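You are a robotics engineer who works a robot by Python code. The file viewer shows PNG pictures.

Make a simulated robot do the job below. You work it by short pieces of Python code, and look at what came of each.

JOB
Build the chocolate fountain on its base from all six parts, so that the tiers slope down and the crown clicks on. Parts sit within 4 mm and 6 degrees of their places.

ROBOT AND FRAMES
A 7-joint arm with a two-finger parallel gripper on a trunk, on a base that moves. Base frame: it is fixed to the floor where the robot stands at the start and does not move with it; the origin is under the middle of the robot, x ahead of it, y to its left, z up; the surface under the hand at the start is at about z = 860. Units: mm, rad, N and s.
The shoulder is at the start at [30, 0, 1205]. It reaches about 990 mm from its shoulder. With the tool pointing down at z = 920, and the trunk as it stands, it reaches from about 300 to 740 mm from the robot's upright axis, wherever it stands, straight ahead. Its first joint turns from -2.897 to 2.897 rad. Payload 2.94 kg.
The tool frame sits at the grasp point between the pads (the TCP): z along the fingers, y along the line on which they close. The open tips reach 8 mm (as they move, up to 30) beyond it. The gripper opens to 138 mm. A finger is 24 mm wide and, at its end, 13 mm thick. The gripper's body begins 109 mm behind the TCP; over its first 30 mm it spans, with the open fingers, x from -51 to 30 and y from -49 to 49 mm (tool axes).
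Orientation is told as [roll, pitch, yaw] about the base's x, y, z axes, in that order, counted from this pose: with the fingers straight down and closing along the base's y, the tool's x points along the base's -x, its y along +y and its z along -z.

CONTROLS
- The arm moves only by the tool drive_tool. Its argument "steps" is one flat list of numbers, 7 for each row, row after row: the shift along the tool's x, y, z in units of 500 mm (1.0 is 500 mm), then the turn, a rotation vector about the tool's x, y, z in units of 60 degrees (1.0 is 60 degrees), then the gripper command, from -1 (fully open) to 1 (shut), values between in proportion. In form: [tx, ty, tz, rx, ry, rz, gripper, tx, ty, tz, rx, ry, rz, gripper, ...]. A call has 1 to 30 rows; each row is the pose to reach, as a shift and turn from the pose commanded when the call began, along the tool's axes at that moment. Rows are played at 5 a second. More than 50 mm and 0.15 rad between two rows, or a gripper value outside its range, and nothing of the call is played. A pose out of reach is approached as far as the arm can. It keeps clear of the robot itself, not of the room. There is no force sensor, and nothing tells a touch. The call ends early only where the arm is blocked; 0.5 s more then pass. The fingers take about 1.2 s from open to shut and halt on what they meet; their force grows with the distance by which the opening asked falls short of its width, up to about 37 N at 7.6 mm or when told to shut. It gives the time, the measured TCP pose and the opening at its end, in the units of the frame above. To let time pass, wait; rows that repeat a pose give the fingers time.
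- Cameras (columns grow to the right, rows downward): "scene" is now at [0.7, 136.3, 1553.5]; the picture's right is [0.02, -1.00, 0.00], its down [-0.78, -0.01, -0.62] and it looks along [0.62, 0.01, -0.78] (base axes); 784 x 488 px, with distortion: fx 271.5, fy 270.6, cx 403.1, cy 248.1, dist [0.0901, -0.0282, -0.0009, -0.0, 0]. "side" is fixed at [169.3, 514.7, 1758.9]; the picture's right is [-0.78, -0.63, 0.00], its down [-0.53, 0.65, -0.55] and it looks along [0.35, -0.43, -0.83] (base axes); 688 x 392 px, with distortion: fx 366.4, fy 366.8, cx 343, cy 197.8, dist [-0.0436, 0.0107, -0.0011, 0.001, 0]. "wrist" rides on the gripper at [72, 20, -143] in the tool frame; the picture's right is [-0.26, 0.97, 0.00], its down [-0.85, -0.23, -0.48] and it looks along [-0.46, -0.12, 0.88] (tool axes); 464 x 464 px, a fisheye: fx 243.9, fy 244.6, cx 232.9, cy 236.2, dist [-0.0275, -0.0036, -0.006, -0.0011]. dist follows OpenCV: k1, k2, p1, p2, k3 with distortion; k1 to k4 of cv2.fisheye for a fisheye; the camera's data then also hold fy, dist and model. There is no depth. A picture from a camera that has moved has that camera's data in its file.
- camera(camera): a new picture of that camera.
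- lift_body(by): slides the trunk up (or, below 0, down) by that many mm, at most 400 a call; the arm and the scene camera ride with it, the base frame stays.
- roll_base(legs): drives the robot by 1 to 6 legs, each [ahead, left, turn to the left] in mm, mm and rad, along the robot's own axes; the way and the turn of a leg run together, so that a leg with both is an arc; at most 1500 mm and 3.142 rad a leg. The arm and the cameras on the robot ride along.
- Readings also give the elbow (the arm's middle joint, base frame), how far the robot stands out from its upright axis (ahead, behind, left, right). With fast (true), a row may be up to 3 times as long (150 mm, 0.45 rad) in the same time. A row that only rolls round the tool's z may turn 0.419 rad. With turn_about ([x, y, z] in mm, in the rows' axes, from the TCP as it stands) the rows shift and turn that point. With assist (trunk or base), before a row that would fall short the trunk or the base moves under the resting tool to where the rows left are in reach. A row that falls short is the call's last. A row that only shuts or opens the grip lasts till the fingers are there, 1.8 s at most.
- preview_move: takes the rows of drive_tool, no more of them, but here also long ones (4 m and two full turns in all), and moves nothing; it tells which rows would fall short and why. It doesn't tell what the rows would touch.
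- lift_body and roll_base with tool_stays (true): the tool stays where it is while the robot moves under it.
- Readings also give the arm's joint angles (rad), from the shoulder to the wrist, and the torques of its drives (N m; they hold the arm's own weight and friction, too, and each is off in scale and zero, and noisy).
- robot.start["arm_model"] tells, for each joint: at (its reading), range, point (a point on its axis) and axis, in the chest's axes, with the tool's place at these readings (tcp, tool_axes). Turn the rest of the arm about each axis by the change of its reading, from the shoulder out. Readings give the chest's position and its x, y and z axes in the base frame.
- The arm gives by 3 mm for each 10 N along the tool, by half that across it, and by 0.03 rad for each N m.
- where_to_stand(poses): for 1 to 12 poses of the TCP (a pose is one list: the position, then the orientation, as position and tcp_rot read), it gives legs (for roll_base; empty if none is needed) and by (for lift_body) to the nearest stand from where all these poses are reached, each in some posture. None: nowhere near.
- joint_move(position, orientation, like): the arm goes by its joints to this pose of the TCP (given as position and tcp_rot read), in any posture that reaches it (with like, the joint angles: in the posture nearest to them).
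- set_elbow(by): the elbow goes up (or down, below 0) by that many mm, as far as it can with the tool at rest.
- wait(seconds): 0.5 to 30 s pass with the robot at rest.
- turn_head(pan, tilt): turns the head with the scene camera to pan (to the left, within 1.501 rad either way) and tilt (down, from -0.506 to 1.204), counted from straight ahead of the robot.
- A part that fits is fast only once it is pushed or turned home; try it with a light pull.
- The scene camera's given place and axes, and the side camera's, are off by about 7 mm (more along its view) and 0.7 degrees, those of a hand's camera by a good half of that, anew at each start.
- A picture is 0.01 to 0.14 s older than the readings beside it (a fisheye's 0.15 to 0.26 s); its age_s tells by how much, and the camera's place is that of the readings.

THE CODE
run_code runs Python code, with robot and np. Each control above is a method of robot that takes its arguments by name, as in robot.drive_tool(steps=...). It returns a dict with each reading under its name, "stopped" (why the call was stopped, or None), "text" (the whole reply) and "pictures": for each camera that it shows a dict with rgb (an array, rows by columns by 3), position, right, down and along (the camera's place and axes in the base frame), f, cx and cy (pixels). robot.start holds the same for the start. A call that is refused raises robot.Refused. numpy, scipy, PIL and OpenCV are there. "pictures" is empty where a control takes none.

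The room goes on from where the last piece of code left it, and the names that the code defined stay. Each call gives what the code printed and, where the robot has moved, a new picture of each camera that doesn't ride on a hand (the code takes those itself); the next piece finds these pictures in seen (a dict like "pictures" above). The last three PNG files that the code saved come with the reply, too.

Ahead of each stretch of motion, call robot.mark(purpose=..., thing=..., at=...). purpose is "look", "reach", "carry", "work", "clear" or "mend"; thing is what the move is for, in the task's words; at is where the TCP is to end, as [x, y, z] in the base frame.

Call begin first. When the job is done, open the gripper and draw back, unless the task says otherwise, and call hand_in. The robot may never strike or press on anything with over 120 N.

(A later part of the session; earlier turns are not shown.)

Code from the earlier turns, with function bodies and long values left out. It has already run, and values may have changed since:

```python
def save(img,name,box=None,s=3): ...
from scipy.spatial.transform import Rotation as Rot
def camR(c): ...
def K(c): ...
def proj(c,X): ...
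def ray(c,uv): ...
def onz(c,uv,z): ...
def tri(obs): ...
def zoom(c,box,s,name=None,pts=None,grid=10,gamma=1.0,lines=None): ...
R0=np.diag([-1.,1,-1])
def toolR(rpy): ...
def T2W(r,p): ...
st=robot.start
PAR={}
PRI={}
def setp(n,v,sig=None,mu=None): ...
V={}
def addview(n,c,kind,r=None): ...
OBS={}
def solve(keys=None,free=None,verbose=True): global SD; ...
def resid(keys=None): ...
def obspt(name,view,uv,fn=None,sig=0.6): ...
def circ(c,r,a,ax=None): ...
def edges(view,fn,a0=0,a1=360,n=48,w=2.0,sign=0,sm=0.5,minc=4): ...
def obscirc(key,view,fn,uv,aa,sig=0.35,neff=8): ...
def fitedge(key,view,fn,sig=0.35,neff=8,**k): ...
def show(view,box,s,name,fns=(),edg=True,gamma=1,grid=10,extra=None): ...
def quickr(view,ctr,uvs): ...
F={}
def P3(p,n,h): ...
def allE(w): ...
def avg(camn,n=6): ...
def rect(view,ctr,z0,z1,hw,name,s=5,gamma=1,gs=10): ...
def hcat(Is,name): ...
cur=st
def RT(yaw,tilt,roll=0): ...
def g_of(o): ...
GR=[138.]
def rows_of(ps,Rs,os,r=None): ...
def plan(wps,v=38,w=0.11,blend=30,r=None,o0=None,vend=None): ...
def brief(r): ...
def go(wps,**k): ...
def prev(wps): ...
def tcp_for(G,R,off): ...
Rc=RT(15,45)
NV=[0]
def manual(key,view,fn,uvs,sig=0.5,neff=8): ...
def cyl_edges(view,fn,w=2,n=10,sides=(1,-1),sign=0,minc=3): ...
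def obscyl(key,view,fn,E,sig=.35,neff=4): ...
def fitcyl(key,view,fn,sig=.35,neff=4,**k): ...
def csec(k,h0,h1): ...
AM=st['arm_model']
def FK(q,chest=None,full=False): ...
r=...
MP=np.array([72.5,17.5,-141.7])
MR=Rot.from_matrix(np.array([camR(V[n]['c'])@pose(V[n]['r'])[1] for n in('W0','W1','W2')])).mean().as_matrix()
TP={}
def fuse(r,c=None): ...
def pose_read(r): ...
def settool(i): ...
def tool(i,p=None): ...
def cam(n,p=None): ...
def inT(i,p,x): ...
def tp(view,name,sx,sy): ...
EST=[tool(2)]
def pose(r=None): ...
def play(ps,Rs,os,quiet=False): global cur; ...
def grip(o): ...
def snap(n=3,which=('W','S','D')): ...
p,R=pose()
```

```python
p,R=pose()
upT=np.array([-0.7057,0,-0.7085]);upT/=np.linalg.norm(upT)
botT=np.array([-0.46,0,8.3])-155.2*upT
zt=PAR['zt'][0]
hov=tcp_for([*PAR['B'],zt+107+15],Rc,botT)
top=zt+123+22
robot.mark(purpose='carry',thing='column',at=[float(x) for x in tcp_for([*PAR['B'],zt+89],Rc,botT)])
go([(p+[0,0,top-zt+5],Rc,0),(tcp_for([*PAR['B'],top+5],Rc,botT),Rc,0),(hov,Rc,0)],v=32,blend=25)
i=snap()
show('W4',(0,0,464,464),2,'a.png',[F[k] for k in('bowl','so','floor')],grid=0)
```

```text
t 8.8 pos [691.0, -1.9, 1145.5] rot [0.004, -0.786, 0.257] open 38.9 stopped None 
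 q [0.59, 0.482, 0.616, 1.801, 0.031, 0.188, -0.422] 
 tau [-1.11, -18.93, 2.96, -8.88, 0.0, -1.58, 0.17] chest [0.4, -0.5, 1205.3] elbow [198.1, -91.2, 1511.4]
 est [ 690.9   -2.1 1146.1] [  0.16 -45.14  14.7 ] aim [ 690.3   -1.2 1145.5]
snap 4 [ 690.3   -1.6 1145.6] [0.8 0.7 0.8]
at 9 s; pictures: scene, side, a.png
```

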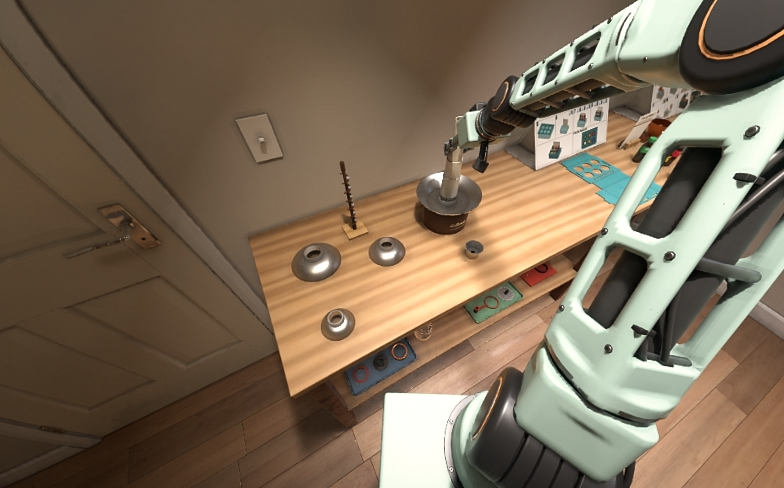

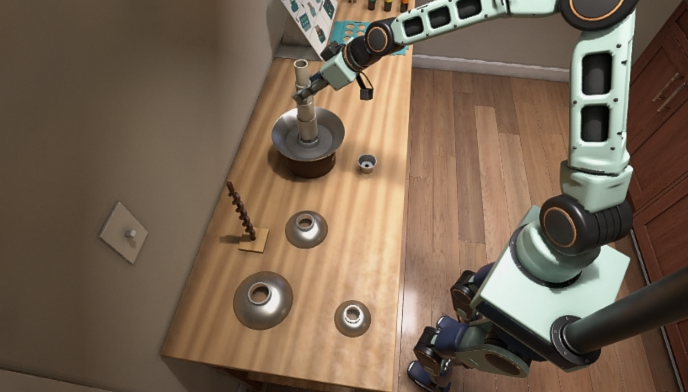

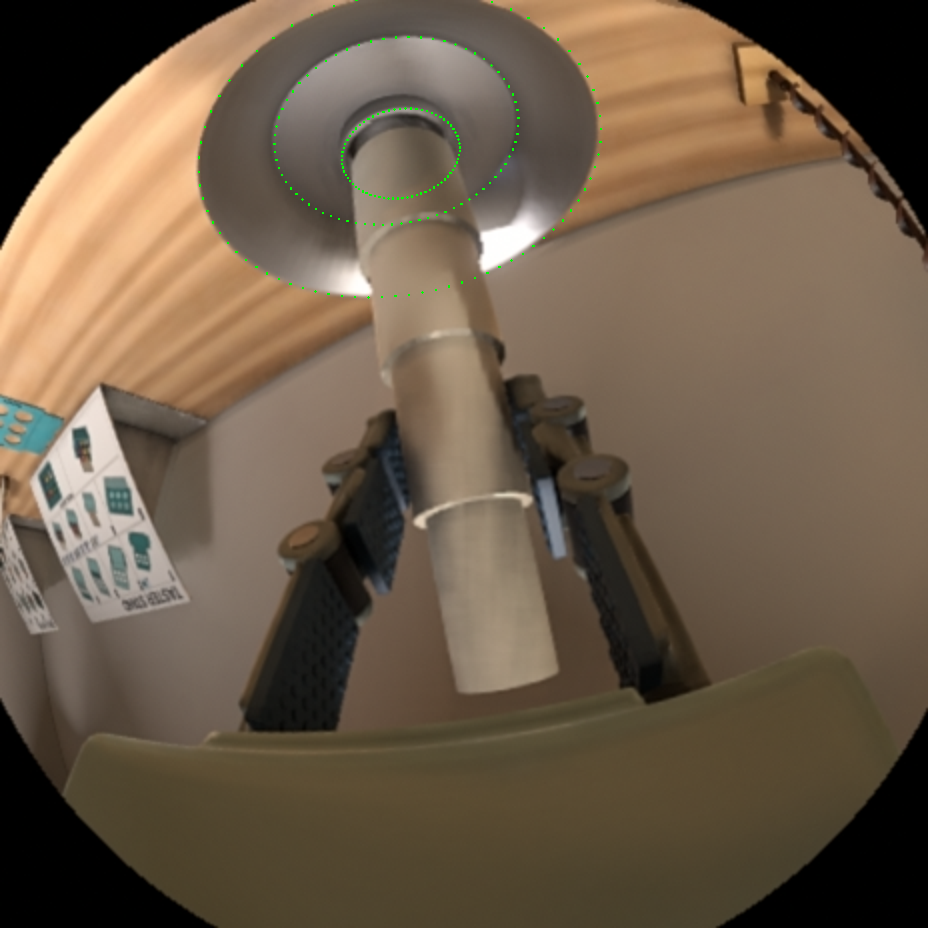

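```python
def frame_from_up(u):
    u=u/np.linalg.norm(u);x=np.array([1.,0,0]);x=x-u*(u@x);x/=np.linalg.norm(x);return np.c_[x,np.cross(u,x),u]
def held(i,name,p):
    """name: [x,y,z of origin in tool, two lean angles]; returns origin, frame (z up) in base"""
    P0,R=tool(i,p);h=p[name];u=R@HUP[name];Fm=frame_from_up(u);u=u+Fm[:,0]*h[3]+Fm[:,1]*h[4]
    return P0+R@h[:3],frame_from_up(u)
HUP={'hc':upT}
setp('hc',np.r_[botT,0,0],[3,3,3,.02,.02])
def hcirc(i,name,h,r):
    def fn(p):
        o,A=held(i,name,p);return (o+A[:,2]*h(p),r(p),A)
    return fn
def hcyl(i,name,h0,h1,r):
    def fn(p):
        o,A=held(i,name,p);return (o+A[:,2]*h0,o+A[:,2]*h1,r(p))
    return fn
HF={}
for k in range(3): HF['st%d'%k]=hcirc(4,'hc',lambda p,k=k:p['ch'][k],lambda p,k=k:(p['cr'][k]+p['cr'][k+1])/2)
HF['top']=hcirc(4,'hc',lambda p:p['hcol'][0],lambda p:p['cr'][3]);HF['bot']=hcirc(4,'hc',lambda p:0,lambda p:p['cr'][0])
show('W4',(155,35,300,200),7,'a.png',list(HF.values())+[F['so'],F['sob']],gamma=.8)
show('D4',(280,52,340,152),11,'b.png',list(HF.values())+[F['so']],gamma=.8)
zoom(cam('W4'),(160,40,250,120),12,'c.png',gamma=.8)
```

```text
at 9 s; pictures: a.png, b.png, c.png
```

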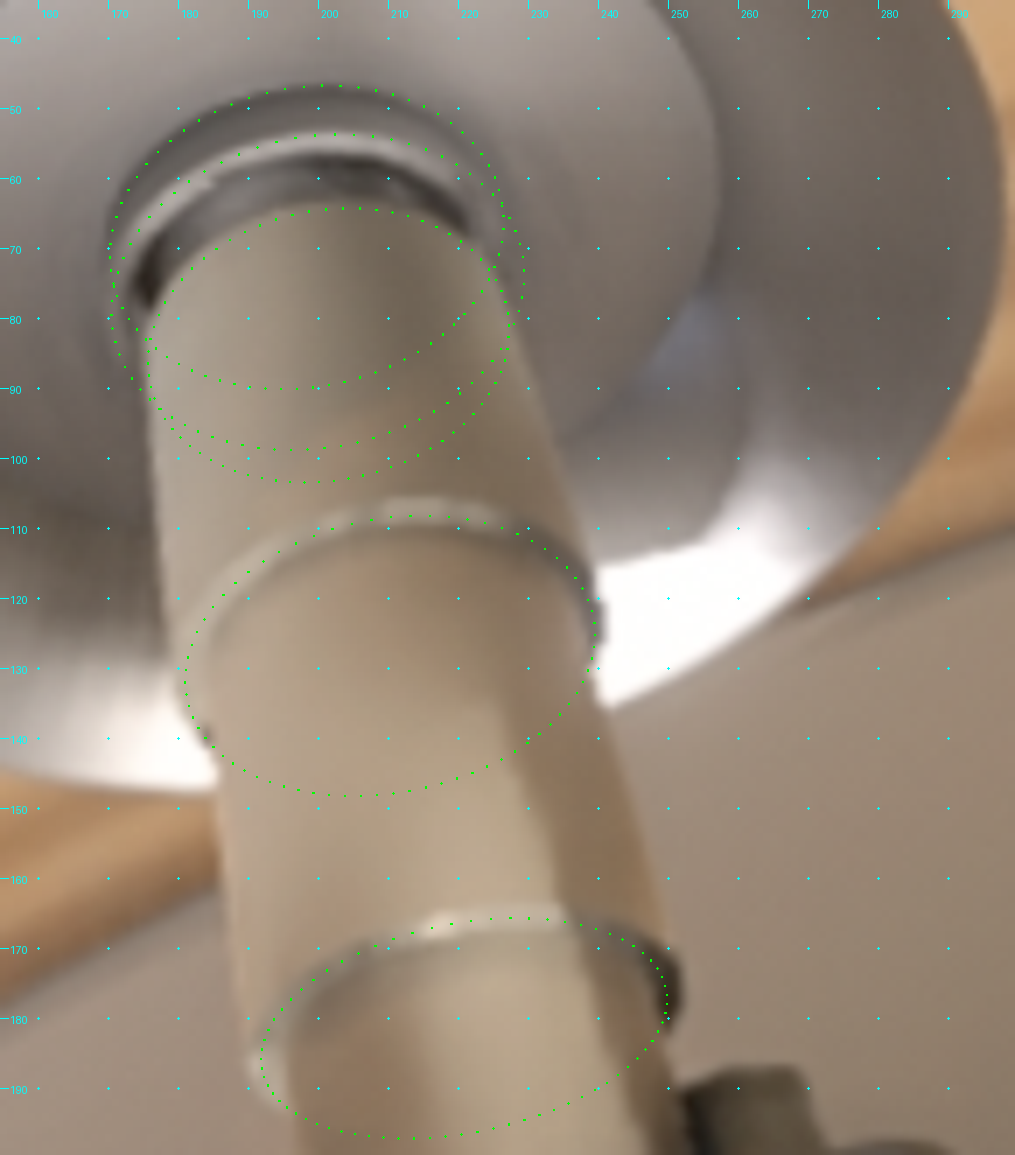

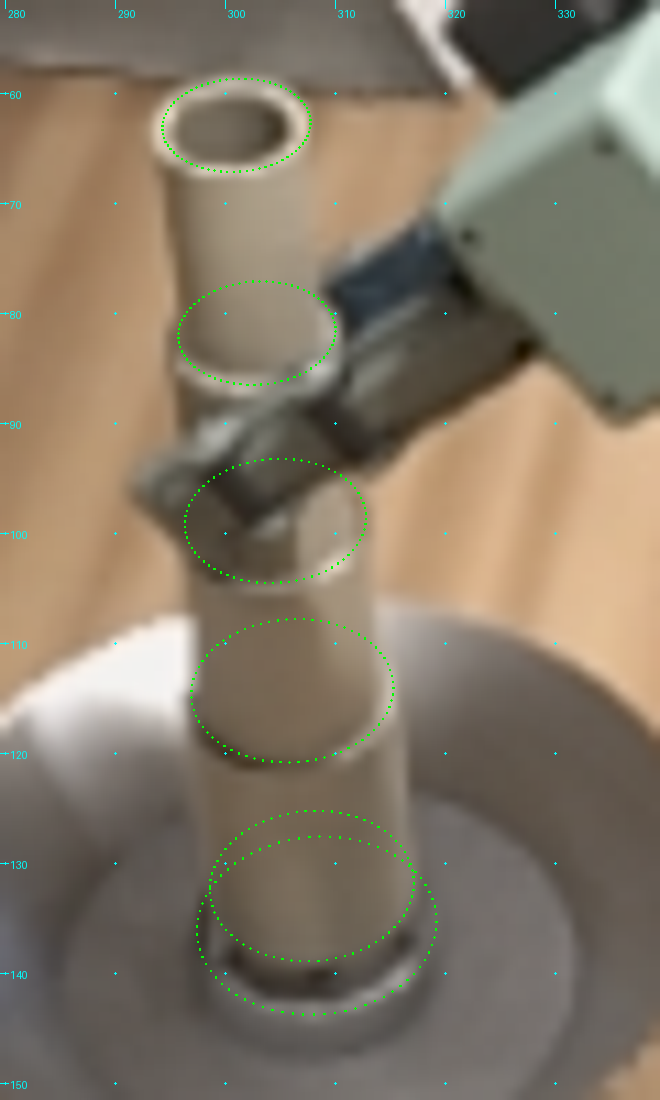

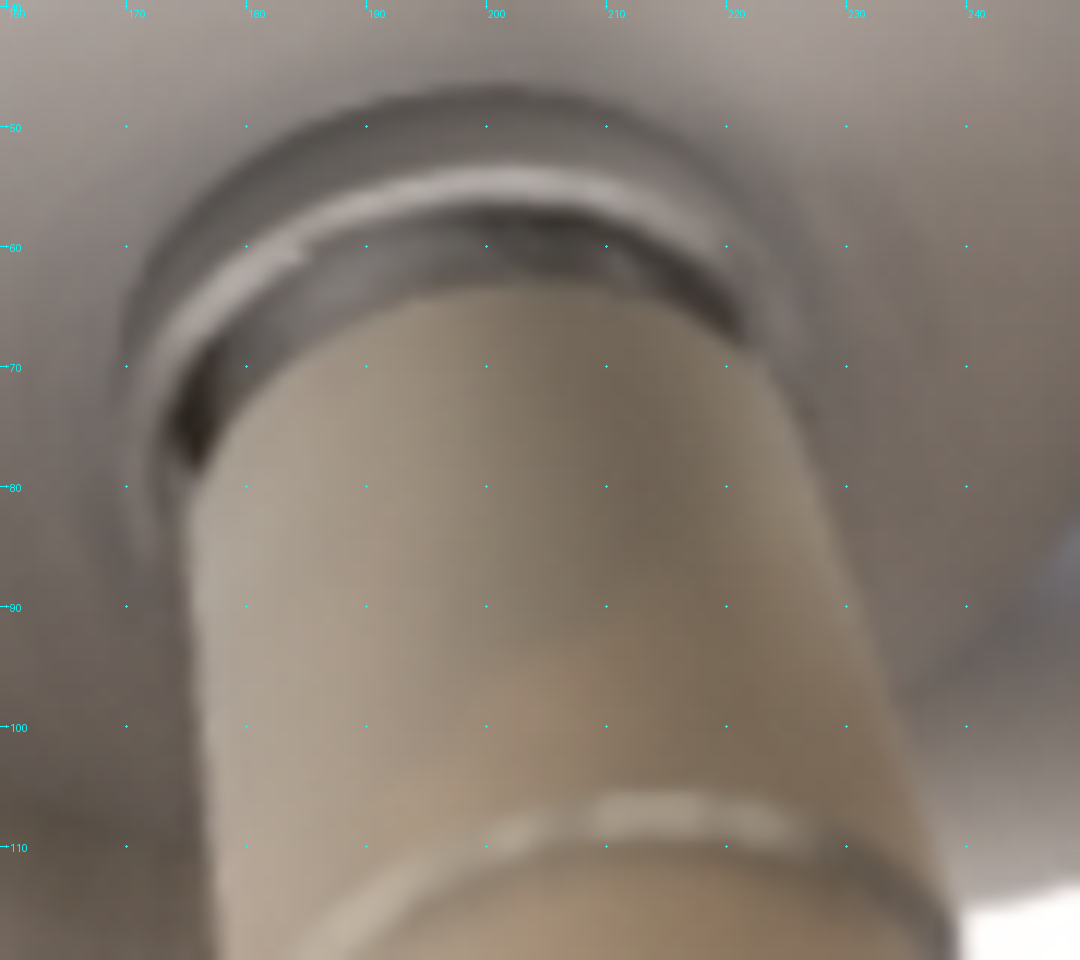

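```python
for it in range(2):
    fitedge('bowl','W4',F['bowl'],a0=45,a1=345,w=2,neff=10);fitedge('floor','W4',F['floor'],a0=70,a1=300,w=2,sig=.5)
    fitedge('so','W4',F['so'],a0=150,a1=240,n=16,neff=4,w=1.5,sign=-1);fitedge('sob','W4',F['sob'],a0=150,a1=250,n=16,neff=3,w=1.5,sign=1,sig=.7,minc=2)
    fitedge('hbot','W4',HF['bot'],a0=135,a1=255,n=24,neff=5,w=2,sign=-1,minc=2)
    manual('hst0','W4',HF['st0'],[(181,129),(190,116),(200,110.5),(214,107.3),(228,110),(238,119)],.7)
    manual('hst1','W4',HF['st1'],[(191.7,186),(198,174),(210,168.5),(225,165.6),(240,167),(249.5,176)],.7)
    fitedge('htop','W4',HF['top'],a0=135,a1=255,n=16,neff=3,w=2)
    for k,(a,b) in enumerate([(8,60),(78,118),(130,140),(188,228)]):
        if k!=2: fitcyl('hc%d'%k,'W4',hcyl(4,'hc',a,b,lambda p,k=k:p['cr'][k]))
    obspt('htopc','D4',(300.4,62.9),lambda p:HF['top'](p)[0],.35)
    fitcyl('hc0','D4',hcyl(4,'hc',5,60,lambda p:p['cr'][0]),w=1.5,sig=.4);fitcyl('hc1','D4',hcyl(4,'hc',75,115,lambda p:p['cr'][1]),w=1.5,sig=.4)
    fitcyl('hc0','S4',hcyl(4,'hc',5,60,lambda p:p['cr'][0]),w=1.5,sig=.4)
    fitedge('floor','D4',F['floor'],a0=20,a1=260,w=1.5,sig=.5,neff=5)
    solve(verbose=False)
for k in('cW','cD','cS','t4','B','Co','zt','hc','sock','cr','ch','hcol','bowl'):print(k,PAR[k].round(3),SD[k].round(3))
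resid([k for k in OBS if k.endswith('4')])
o,A=held(4,'hc',PAR);print('foot',o.round(1),'axis',A[:,2].round(4),'B',PAR['B'].round(1),'socket top',PAR['zt']+PAR['sock'][2])
show('W4',(90,0,310,200),5,'a.png',list(HF.values())+[F['so'],F['sob'],F['bowl'],F['floor']],gamma=.8)
show('D4',(265,52,350,182),8,'b.png',list(HF.values())+[F['so']],gamma=.8)
```

```text
cW [-4.000e-03 -1.000e-03 -4.000e-03  4.599e+00  3.285e+00  4.977e+00] [0.002 0.002 0.001 0.342 0.617 0.936]
cD [ 0.006 -0.009 -0.009  3.566 -1.025  1.122] [2.000e-03 2.000e-03 2.000e-03 2.384e+00 2.398e+00 2.457e+00]
cS [-0.006 -0.003  0.01   0.16  -0.493 -0.831] [2.000e-03 2.000e-03 2.000e-03 1.645e+00 1.725e+00 2.036e+00]
t4 [ 0.     0.     0.    -0.146  0.603  0.705] [0.001 0.001 0.001 0.425 0.414 0.416]
B [6.97989e+02 1.54000e-01] [1.049 0.409]
Co [841.464  96.396] [1.24  0.487]
zt [861.02] [1.399]
hc [ 1.10034e+02 -1.49000e-01  1.19017e+02 -0.00000e+00  3.00000e-03] [6.700e-01 2.870e-01 1.567e+00 4.000e-03 1.000e-03]
sock [ 31.594  27.466 107.22   89.378] [0.248 0.441 1.199 1.086]
cr [26.478 22.976 19.386 15.832] [0.159 0.128 0.131 0.105]
ch [ 70.08  124.074 178.743] [0.803 0.878 0.952]
hcol [233.508] [1.084]
bowl [104.935 123.634] [0.33  1.012]
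bowl@W4 ('rms', 0.32, 43)
floor@W4 ('rms', 0.14, 46)
so@W4 ('rms', 0.12, 16)
sob@W4 ('rms', 0.09, 16)
hbot@W4 ('rms', 0.19, 24)
hst0@W4 ('rms', 0.3, 6)
hst1@W4 ('rms', 0.69, 6)
htop@W4 ('rms', 0.19, 16)
hc0@W4 ('rms', 0.53, 20)
hc1@W4 ('rms', 0.77, 19)
hc3@W4 ('rms', 0.28, 20)
htopc@D4 [0.4, -0.2]
hc0@D4 ('rms', 0.72, 20)
hc1@D4 ('rms', 0.49, 20)
hc0@S4 ('rms', 0.32, 19)
floor@D4 ('rms', 0.3, 43)
foot [696.6   1.  984.3] axis [-3.4e-03 -5.0e-04  1.0e+00] B [6.98e+02 2.00e-01] socket top [968.23991276]
at 9 s; pictures: a.png, b.png
```

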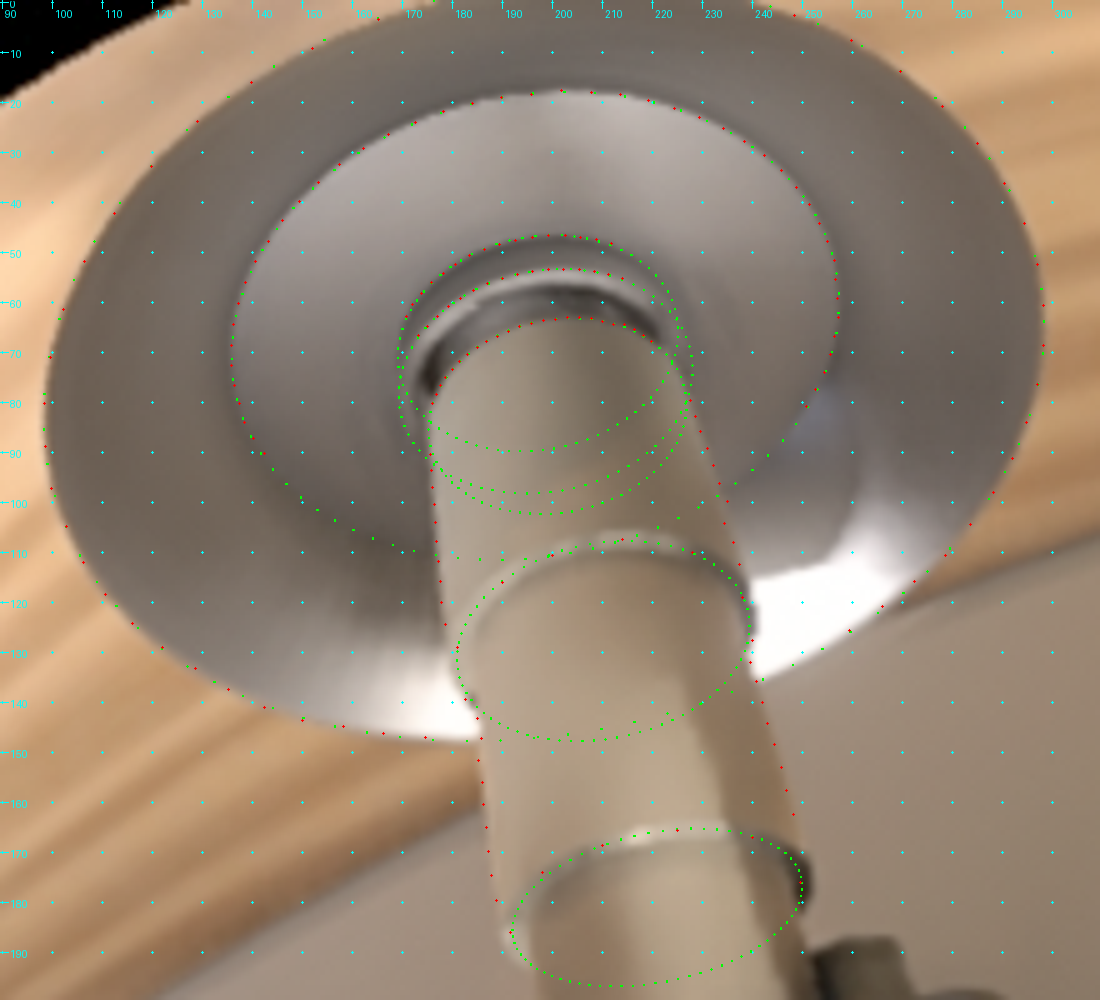

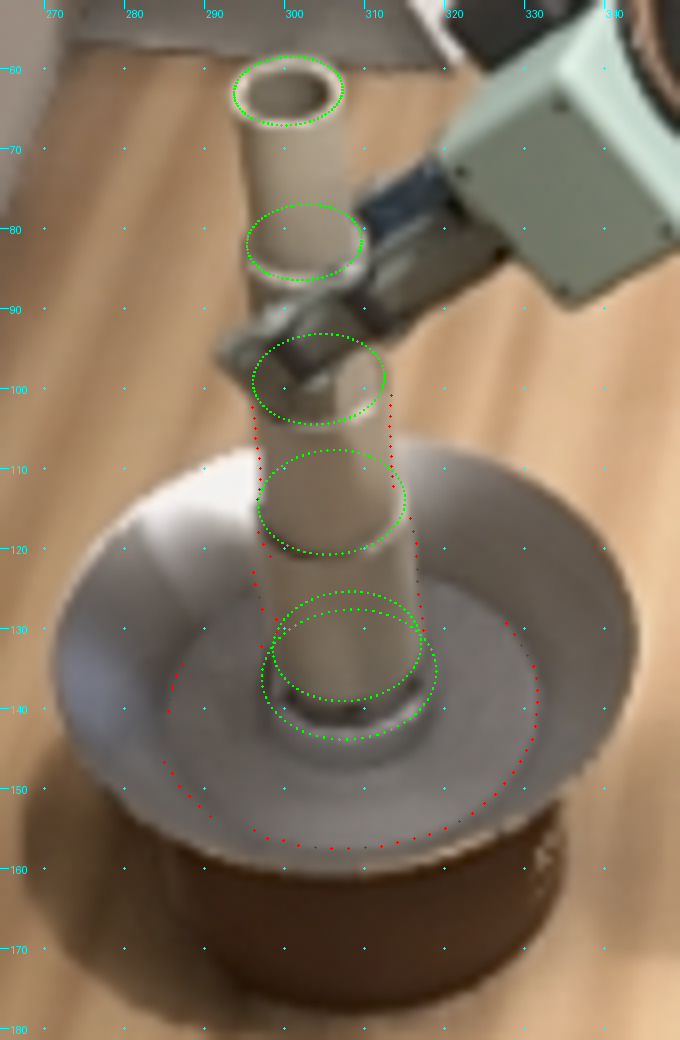

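```python
EST[0]=tool(4);p,R=pose()
d=np.r_[PAR['B']-o[:2],0]
def line(offs,o=None,R=None):
    p,R0_=pose();o=GR[0] if o is None else o
    return play([p+np.array(x,float) for x in offs],[R0_ if R is None else R]*len(offs),[o]*len(offs))
line([d*.7+[0,0,-4],d+[0,0,-9],d+[0,0,-14],d+[0,0,-18],d+[0,0,-22]])
i=snap()
zoom(cam('W5'),(150,40,270,140),8,'a.png',gamma=.8)
```

```text
t 10.3 pos [691.4, -2.2, 1123.0] rot [0.004, -0.786, 0.255] open 38.9 stopped None 
 q [0.576, 0.52, 0.6, 1.817, 0.021, 0.141, -0.428] 
 tau [-1.04, -18.89, 3.1, -8.6, -0.05, -1.67, 0.16] chest [0.4, -0.5, 1205.3] elbow [208.9, -98.1, 1501.9]
 est [ 691.4   -2.3 1123.3] [  0.23 -45.04  14.61] aim [ 691.6   -1.8 1124.3]
snap 5 [ 690.9   -1.7 1122.8] [0.7 0.8 0.8]
at 10 s; pictures: scene, side, a.png
```

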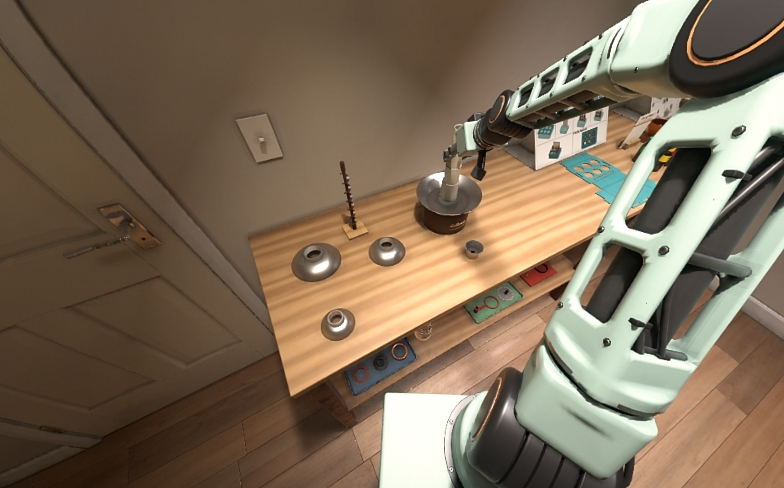

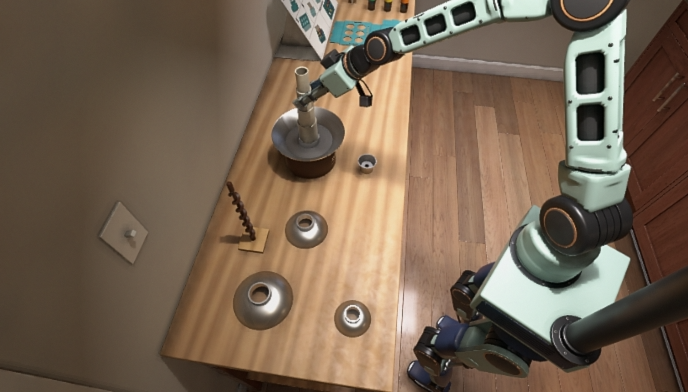

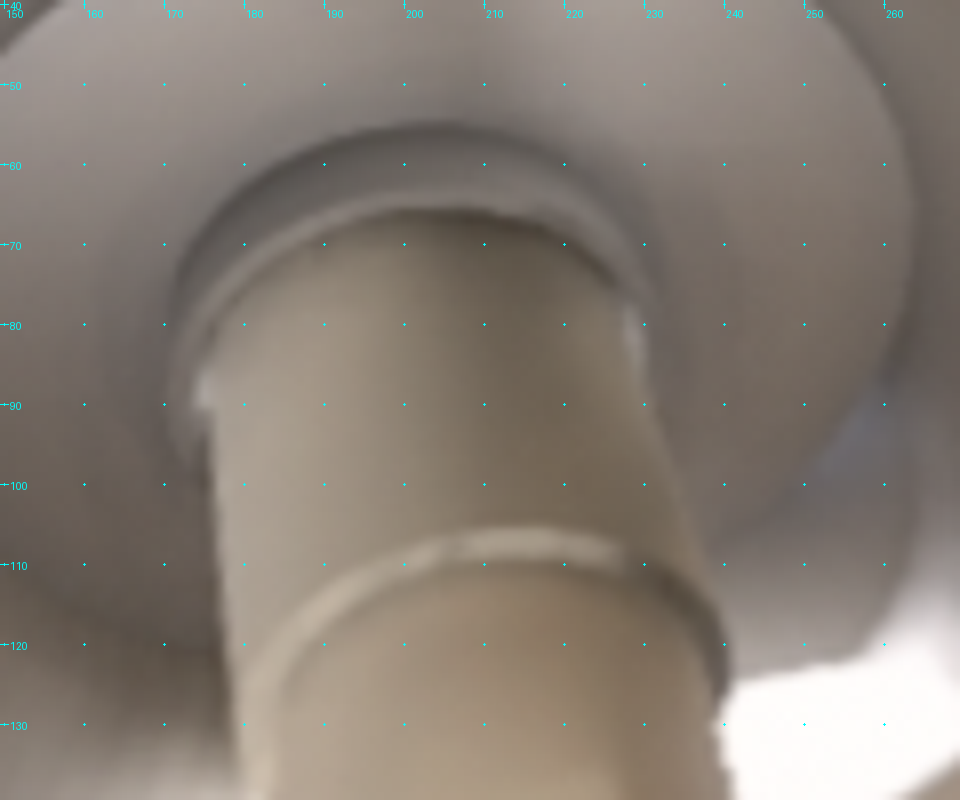

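```python
line([[0,0,-4],[0,0,-8],[0,0,-11],[0,0,-13.5]])
i=snap()
zoom(cam('W6'),(150,40,290,270),5,'a.png',gamma=.8)
```

```text
t 11.2 pos [692.9, -2.0, 1113.8] rot [0.004, -0.792, 0.256] open 38.9 stopped None 
 q [0.572, 0.538, 0.597, 1.827, 0.016, 0.11, -0.431] 
 tau [-1.04, -14.54, 1.88, -5.15, -0.14, -0.16, 0.14] chest [-0.3, -0.5, 1205.4] elbow [215.1, -94.4, 1498.7]
 est [ 692.5   -1.7 1113.8] [  0.23 -45.37  14.65] aim [ 690.9   -1.7 1109.3]
snap 6 [ 691.9   -1.2 1113.5] [1.  0.7 0.4]
at 11 s; pictures: scene, side, a.png
```

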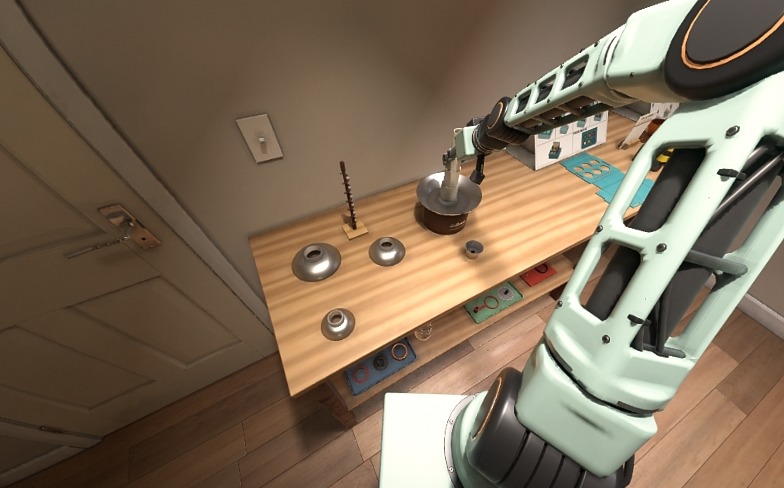

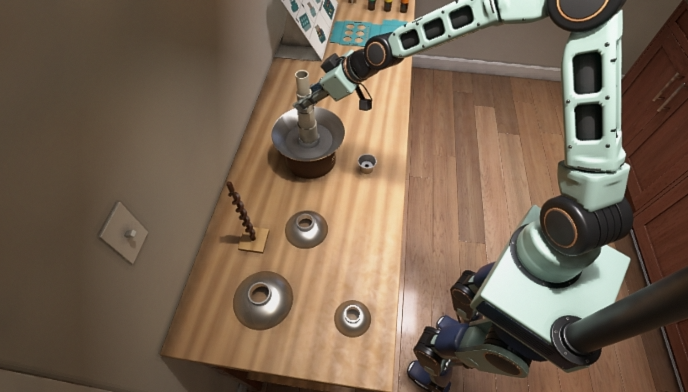

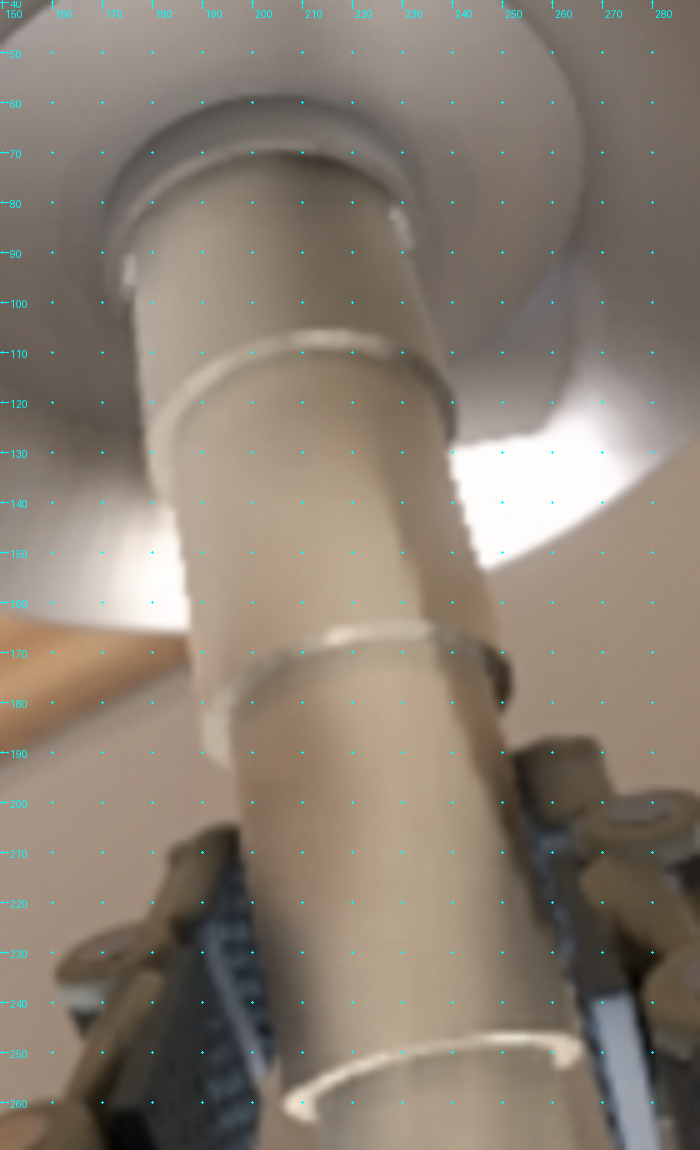

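```python
p,R=pose()
back=p-R[:,2]*90
robot.mark(purpose='clear',thing='column',at=[float(x) for x in back])
Ra=RT(24,45);Ga=np.r_[PAR['augtop'][:2],PAR['augtop'][2]-22];pa=tcp_for(Ga,Ra,[12,0,29]);prea=pa-Ra[:,2]*80
ps,Rs,os=plan([(back,R,72)],v=34,o0=72)
play([p+[0,0,3],p+[0,0,3.5]]+list(ps+[0,0,3.5]),[R,R]+Rs,[55,72]+list(os))
robot.mark(purpose='reach',thing='auger',at=[float(x) for x in pa])
go([(prea,Ra,50)])
i=snap()
show('W7',(0,0,464,464),2,'a.png',[],grid=0,extra=[PAR['augtop']])
```

```text
t 13.4 pos [629.1, -19.0, 1177.0] rot [0.004, -0.792, 0.256] open 72.0 stopped None 
 q [0.939, 0.346, 0.913, 1.974, 0.11, 0.209, -0.517] 
 tau [-0.71, -12.2, 3.19, -7.33, 0.08, -1.07, 0.11] chest [0.3, -0.5, 1205.3] elbow [138.0, -100.6, 1537.8]
 est [ 629.4  -19.2 1176.7] [  0.19 -45.35  14.63] aim [ 630.   -17.8 1180.2]
t 16.2 pos [571.9, 282.9, 1191.8] rot [-0.005, -0.782, 0.42] open 49.5 stopped None 
 q [-0.391, 0.213, 0.136, 1.943, -0.445, 0.229, 0.487] 
 tau [-0.45, -16.08, 0.38, -7.94, -0.14, -1.23, 0.1] chest [0.1, -0.4, 1205.3] elbow [127.9, 47.0, 1548.6]
 est [ 571.8  282.5 1192.2] [ -0.31 -44.78  24.12] aim [ 571.3  281.5 1192.3]
snap 7 [ 570.9  283.  1191.9] [1.3 0.7 0.6]
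at 16 s; pictures: scene, side, a.png
```

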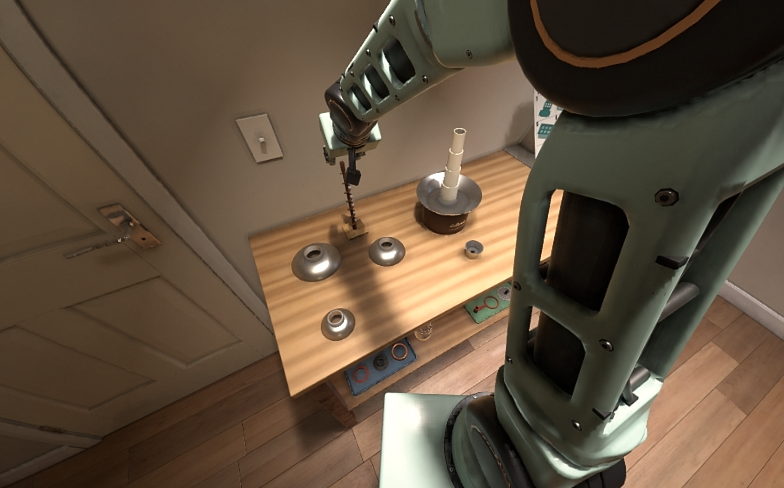

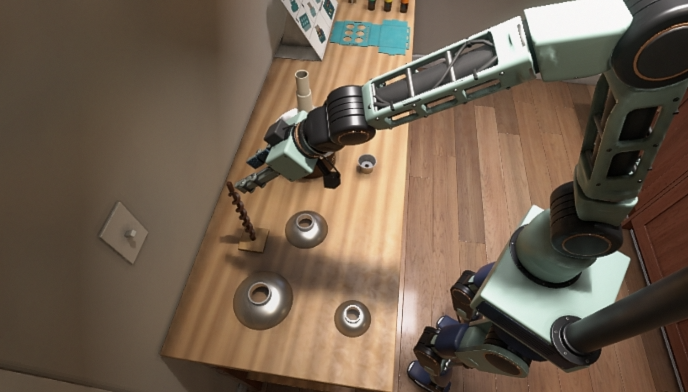

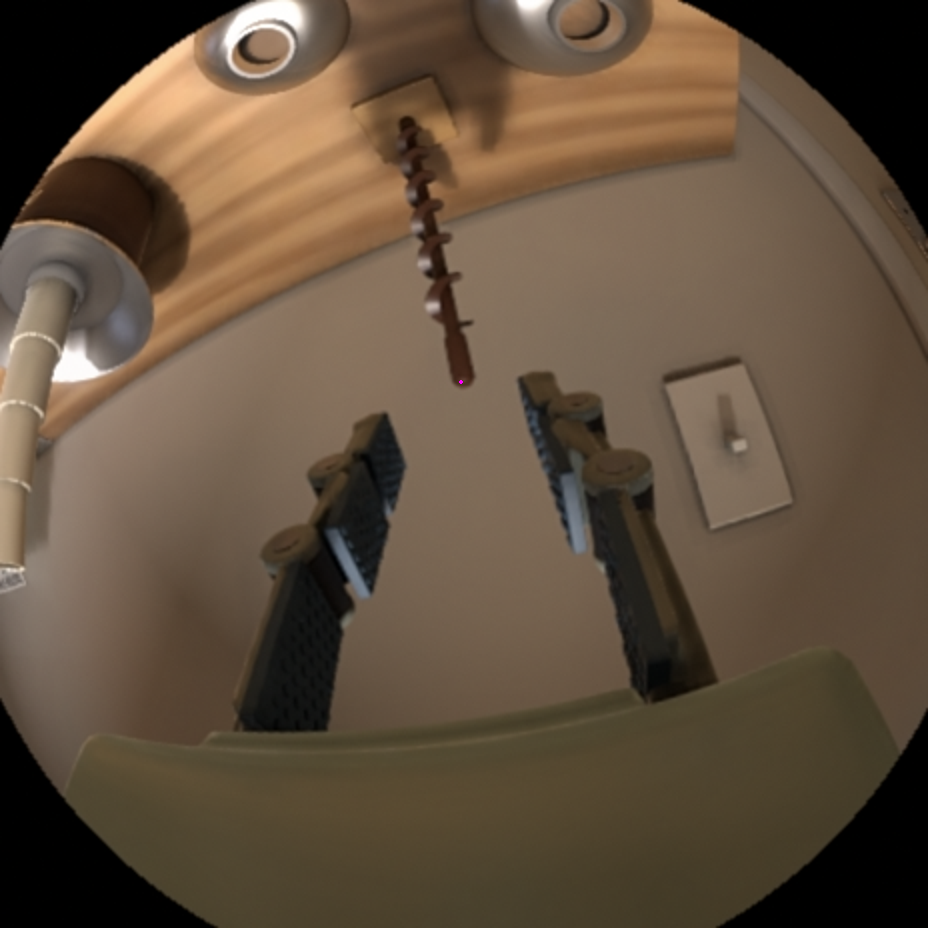

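```python
zoom(cam('W7'),(170,30,260,200),8,'a.png',gamma=.7)
hcat([rect('W7',PAR['augtop'],840,1140,25,None,4,0.6)]+[rect(v,PAR['B'],930,1210,40,None,4) for v in('S7','D7','W7')],'b.png')
zoom(cam('W7'),(90,0,335,55),6,'c.png',gamma=.8)
```

```text
at 16 s; pictures: a.png, b.png, c.png
```

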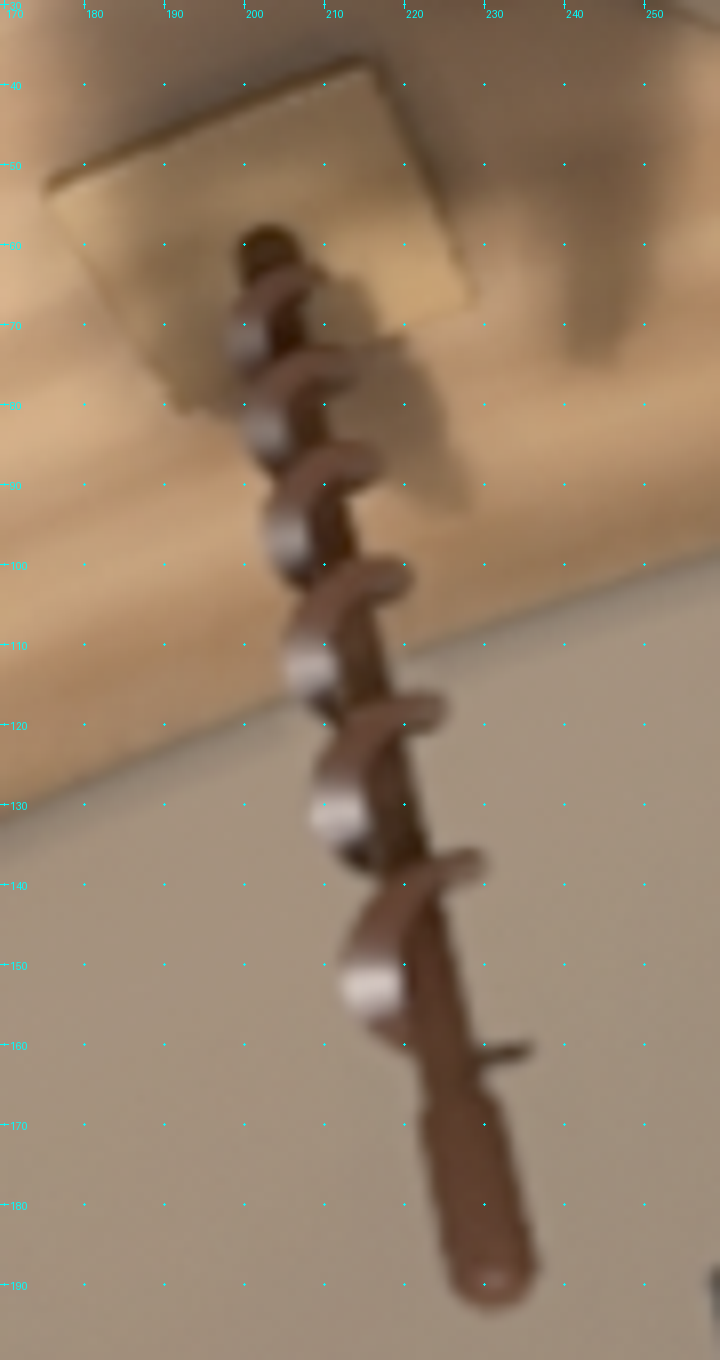

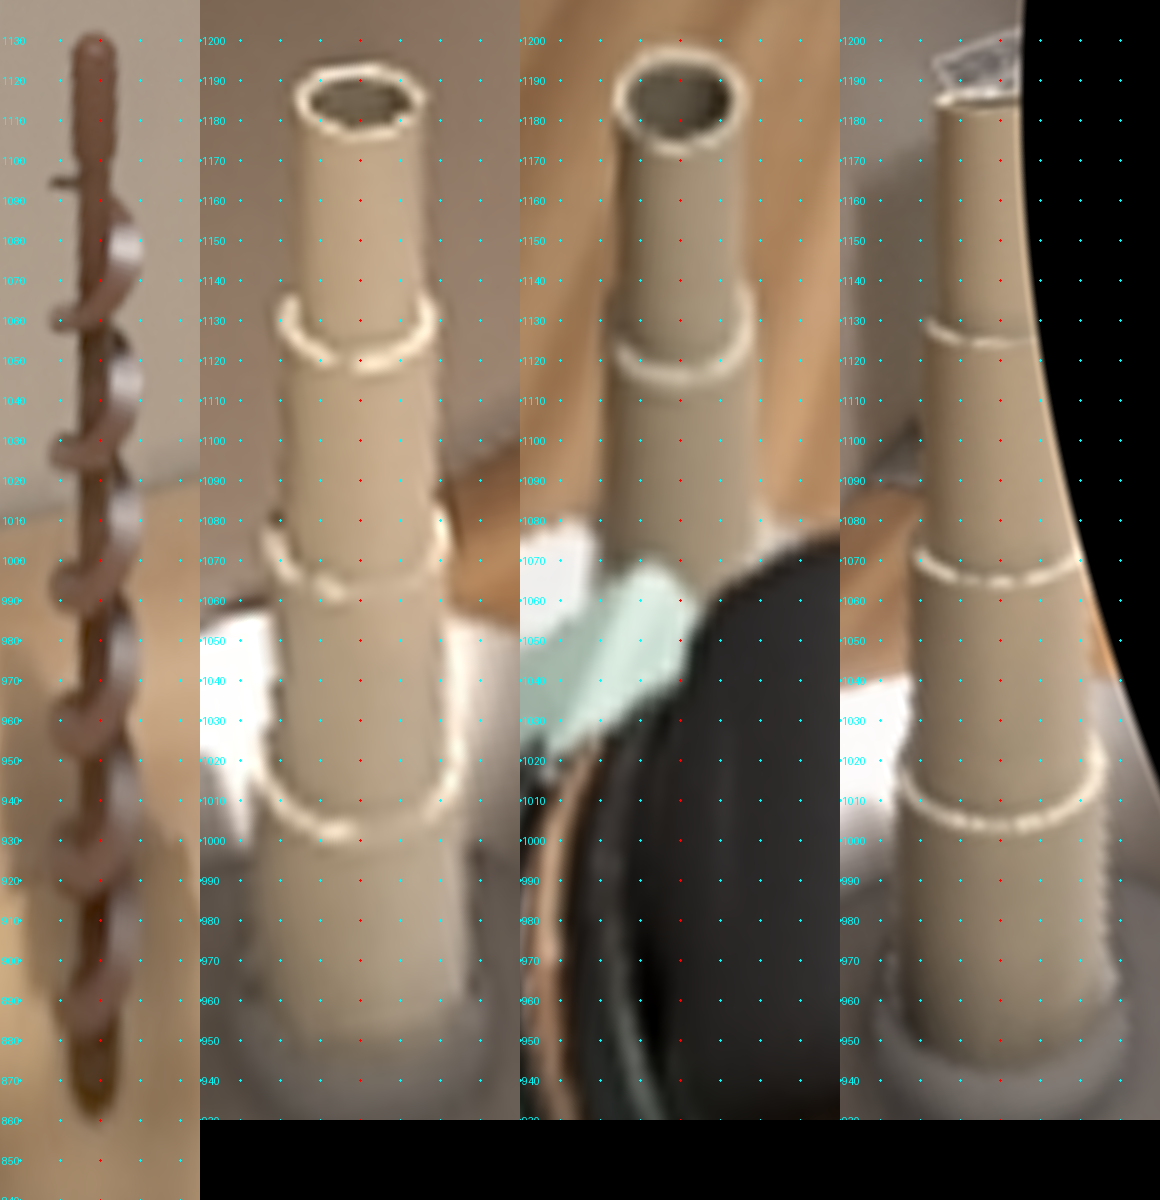

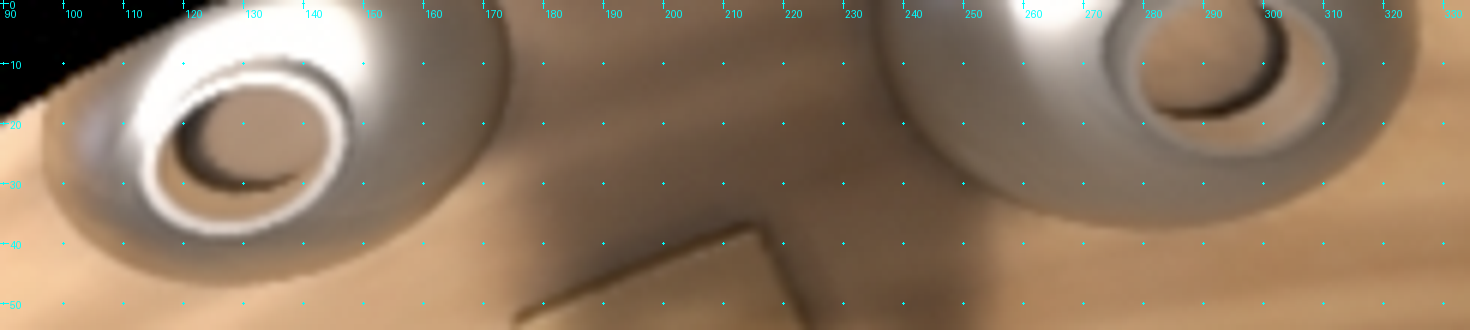

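```python
for k in list(OBS):
    if k.startswith('augtop'): OBS.pop(k)
setp('Au',PAR['augtop'][:2]);setp('aud',[263,5.6,6.2],[8,1,1]);PAR.pop('augtop')  # length, knob r, hub r
PAR['hh'][0]=5
def AuP(p,h): return np.r_[p['Au'],p['zt'][0]+p['hh'][0]+h]
ktop=lambda p:AuP(p,p['aud'][0]-3.5)
obspt('augtop','S0',(341.5,162.2),ktop,.8);obspt('augtop','D0',(228.7,183.2),ktop,.8);obspt('augtop','W0',(442.6,283.2),ktop,.8);obspt('augtop','W7',(231,188.8),ktop,.8)
obspt('h1','W7',(215.7,37.8),lambda p:P3(p,'h1',p['hh'][0]),.6);obspt('h2','W7',(175,53.8),lambda p:P3(p,'h2',p['hh'][0]),.6);obspt('h3','W7',(228.8,67),lambda p:P3(p,'h3',p['hh'][0]),.6)
setp('Ct',[*PAR['B'],1185])
OBS['CtB']=lambda p,C:(p['Ct']-np.r_[p['B'],p['zt'][0]+p['sock'][3]+p['hcol'][0]])/[.7,.7,.7]
F['Ct']=lambda p:(p['Ct'],p['cr'][3]);setp('bore',[13],2);F['Cti']=lambda p:(p['Ct'],p['bore'][0])
setp('colr',[27,23.5,20],4);setp('coli',[24,20.3,16.6],3)
for j,n in enumerate(['L','M','Sm']):
    F[n+'co']=lambda p,j=j,n=n:(P3(p,n,p['hts'][j]),p['colr'][j]);F[n+'cm']=lambda p,j=j,n=n:(P3(p,n,p['hts'][j]),(p['colr'][j]+p['coli'][j])/2)
solve(verbose=False)
for it in range(2):
    for v in('W7','W0','S0','D0'): fitcyl('knob',v,lambda p:(AuP(p,238),AuP(p,255),p['aud'][1]),w=2,n=6,neff=3,sign=1)
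    fitedge('hub','W7',lambda p:(AuP(p,0),p['aud'][2]),a0=130,a1=280,n=10,neff=2,w=2,sign=1)
    fitedge('bowl','W7',F['bowl'],a0=-20,a1=170,w=2,sig=.5,neff=5);fitedge('bbot','W7',F['bbot'],a0=100,a1=170,n=16,neff=2,w=2,sign=1,sig=.5)
    fitedge('Mrim','W7',F['Mrim'],a0=-80,a1=70,n=24,neff=4,w=2,sig=.5);fitedge('Lrim','W7',F['Lrim'],a0=-50,a1=80,n=24,neff=4,w=2,sig=.5)
    fitedge('Mco','W7',F['Mco'],a0=-90,a1=130,n=24,neff=4,w=1.5,sig=.5,sign=-1)
    fitedge('Cti','D7',F['Cti'],n=24,w=1.2,sign=1,neff=4);fitedge('Cti','S7',F['Cti'],n=24,w=1.2,sign=1,neff=4)
    fitcyl('Cc','W7',lambda p:(p['Ct']-[0,0,48],p['Ct']-[0,0,5],p['cr'][3]),sides=(1,),w=2,neff=2,sig=.5)
    solve(verbose=False)
for k in('cW','cD','cS','t7','B','Ct','bore','zt','hh','Au','aud','L','M','Sm','hts','colr'):print(k,PAR[k].round(3),SD[k].round(3))
resid([k for k in OBS if k.endswith('7') or k.startswith('knob') or k.startswith('augtop')])
show('W7',(0,0,335,310),4,'a.png',[F[k] for k in('bowl','Mco','Lco','Mrim','Lrim','Ct')],gamma=.8,grid=0)
```

```text
cW [-4.000e-03 -2.000e-03 -4.000e-03  4.528e+00  3.082e+00  5.089e+00] [0.002 0.002 0.001 0.306 0.579 0.879]
cD [ 0.005 -0.009 -0.009  3.357  0.152 -0.064] [2.000e-03 2.000e-03 2.000e-03 2.030e+00 2.250e+00 1.887e+00]
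cS [-0.006 -0.003  0.01   0.341  0.028 -1.95 ] [2.000e-03 2.000e-03 1.000e-03 1.546e+00 1.646e+00 1.627e+00]
t7 [-0.001 -0.001  0.     0.488 -0.33   0.302] [0.001 0.001 0.001 0.486 0.465 0.487]
B [6.9826e+02 1.9800e-01] [0.994 0.401]
Ct [6.986160e+02 2.150000e-01 1.184096e+03] [1.106 0.598 1.009]
bore [11.842] [0.399]
zt [860.046] [1.198]
hh [10.963] [1.807]
Au [634.021 310.545] [1.056 0.652]
aud [259.54    5.697   5.822] [1.866 0.159 0.697]
L [498.447 412.095] [1.024 0.973]
M [545.462 195.617] [0.978 0.576]
Sm [296.043 309.822] [1.007 0.897]
hts [49.403 47.837 43.266] [1.913 1.709 2.211]
colr [27.    23.255 20.   ] [4.   0.48 4.  ]
augtop@S0 [-0.1, 0.0]
augtop@D0 [-0.2, 0.2]
augtop@W0 [0.4, -0.2]
augtop@W7 [0.2, -0.0]
h1@W7 [-0.3, -0.1]
h2@W7 [0.0, 0.2]
h3@W7 [-0.2, -0.2]
knob@W7 ('rms', 0.12, 12)
knob@W0 ('rms', 0.08, 12)
knob@S0 ('rms', 0.15, 12)
knob@D0 ('rms', 0.1, 12)
hub@W7 ('rms', 0.13, 10)
bowl@W7 ('rms', 0.44, 48)
bbot@W7 ('rms', 0.54, 11)
Mrim@W7 ('rms', 0.23, 24)
Lrim@W7 ('rms', 0.5, 24)
Mco@W7 ('rms', 0.1, 24)
Cti@D7 ('rms', 0.2, 24)
Cti@S7 ('rms', 0.17, 24)
Cc@W7 [0.3, 0.3]
at 16 s; pictures: a.png
```

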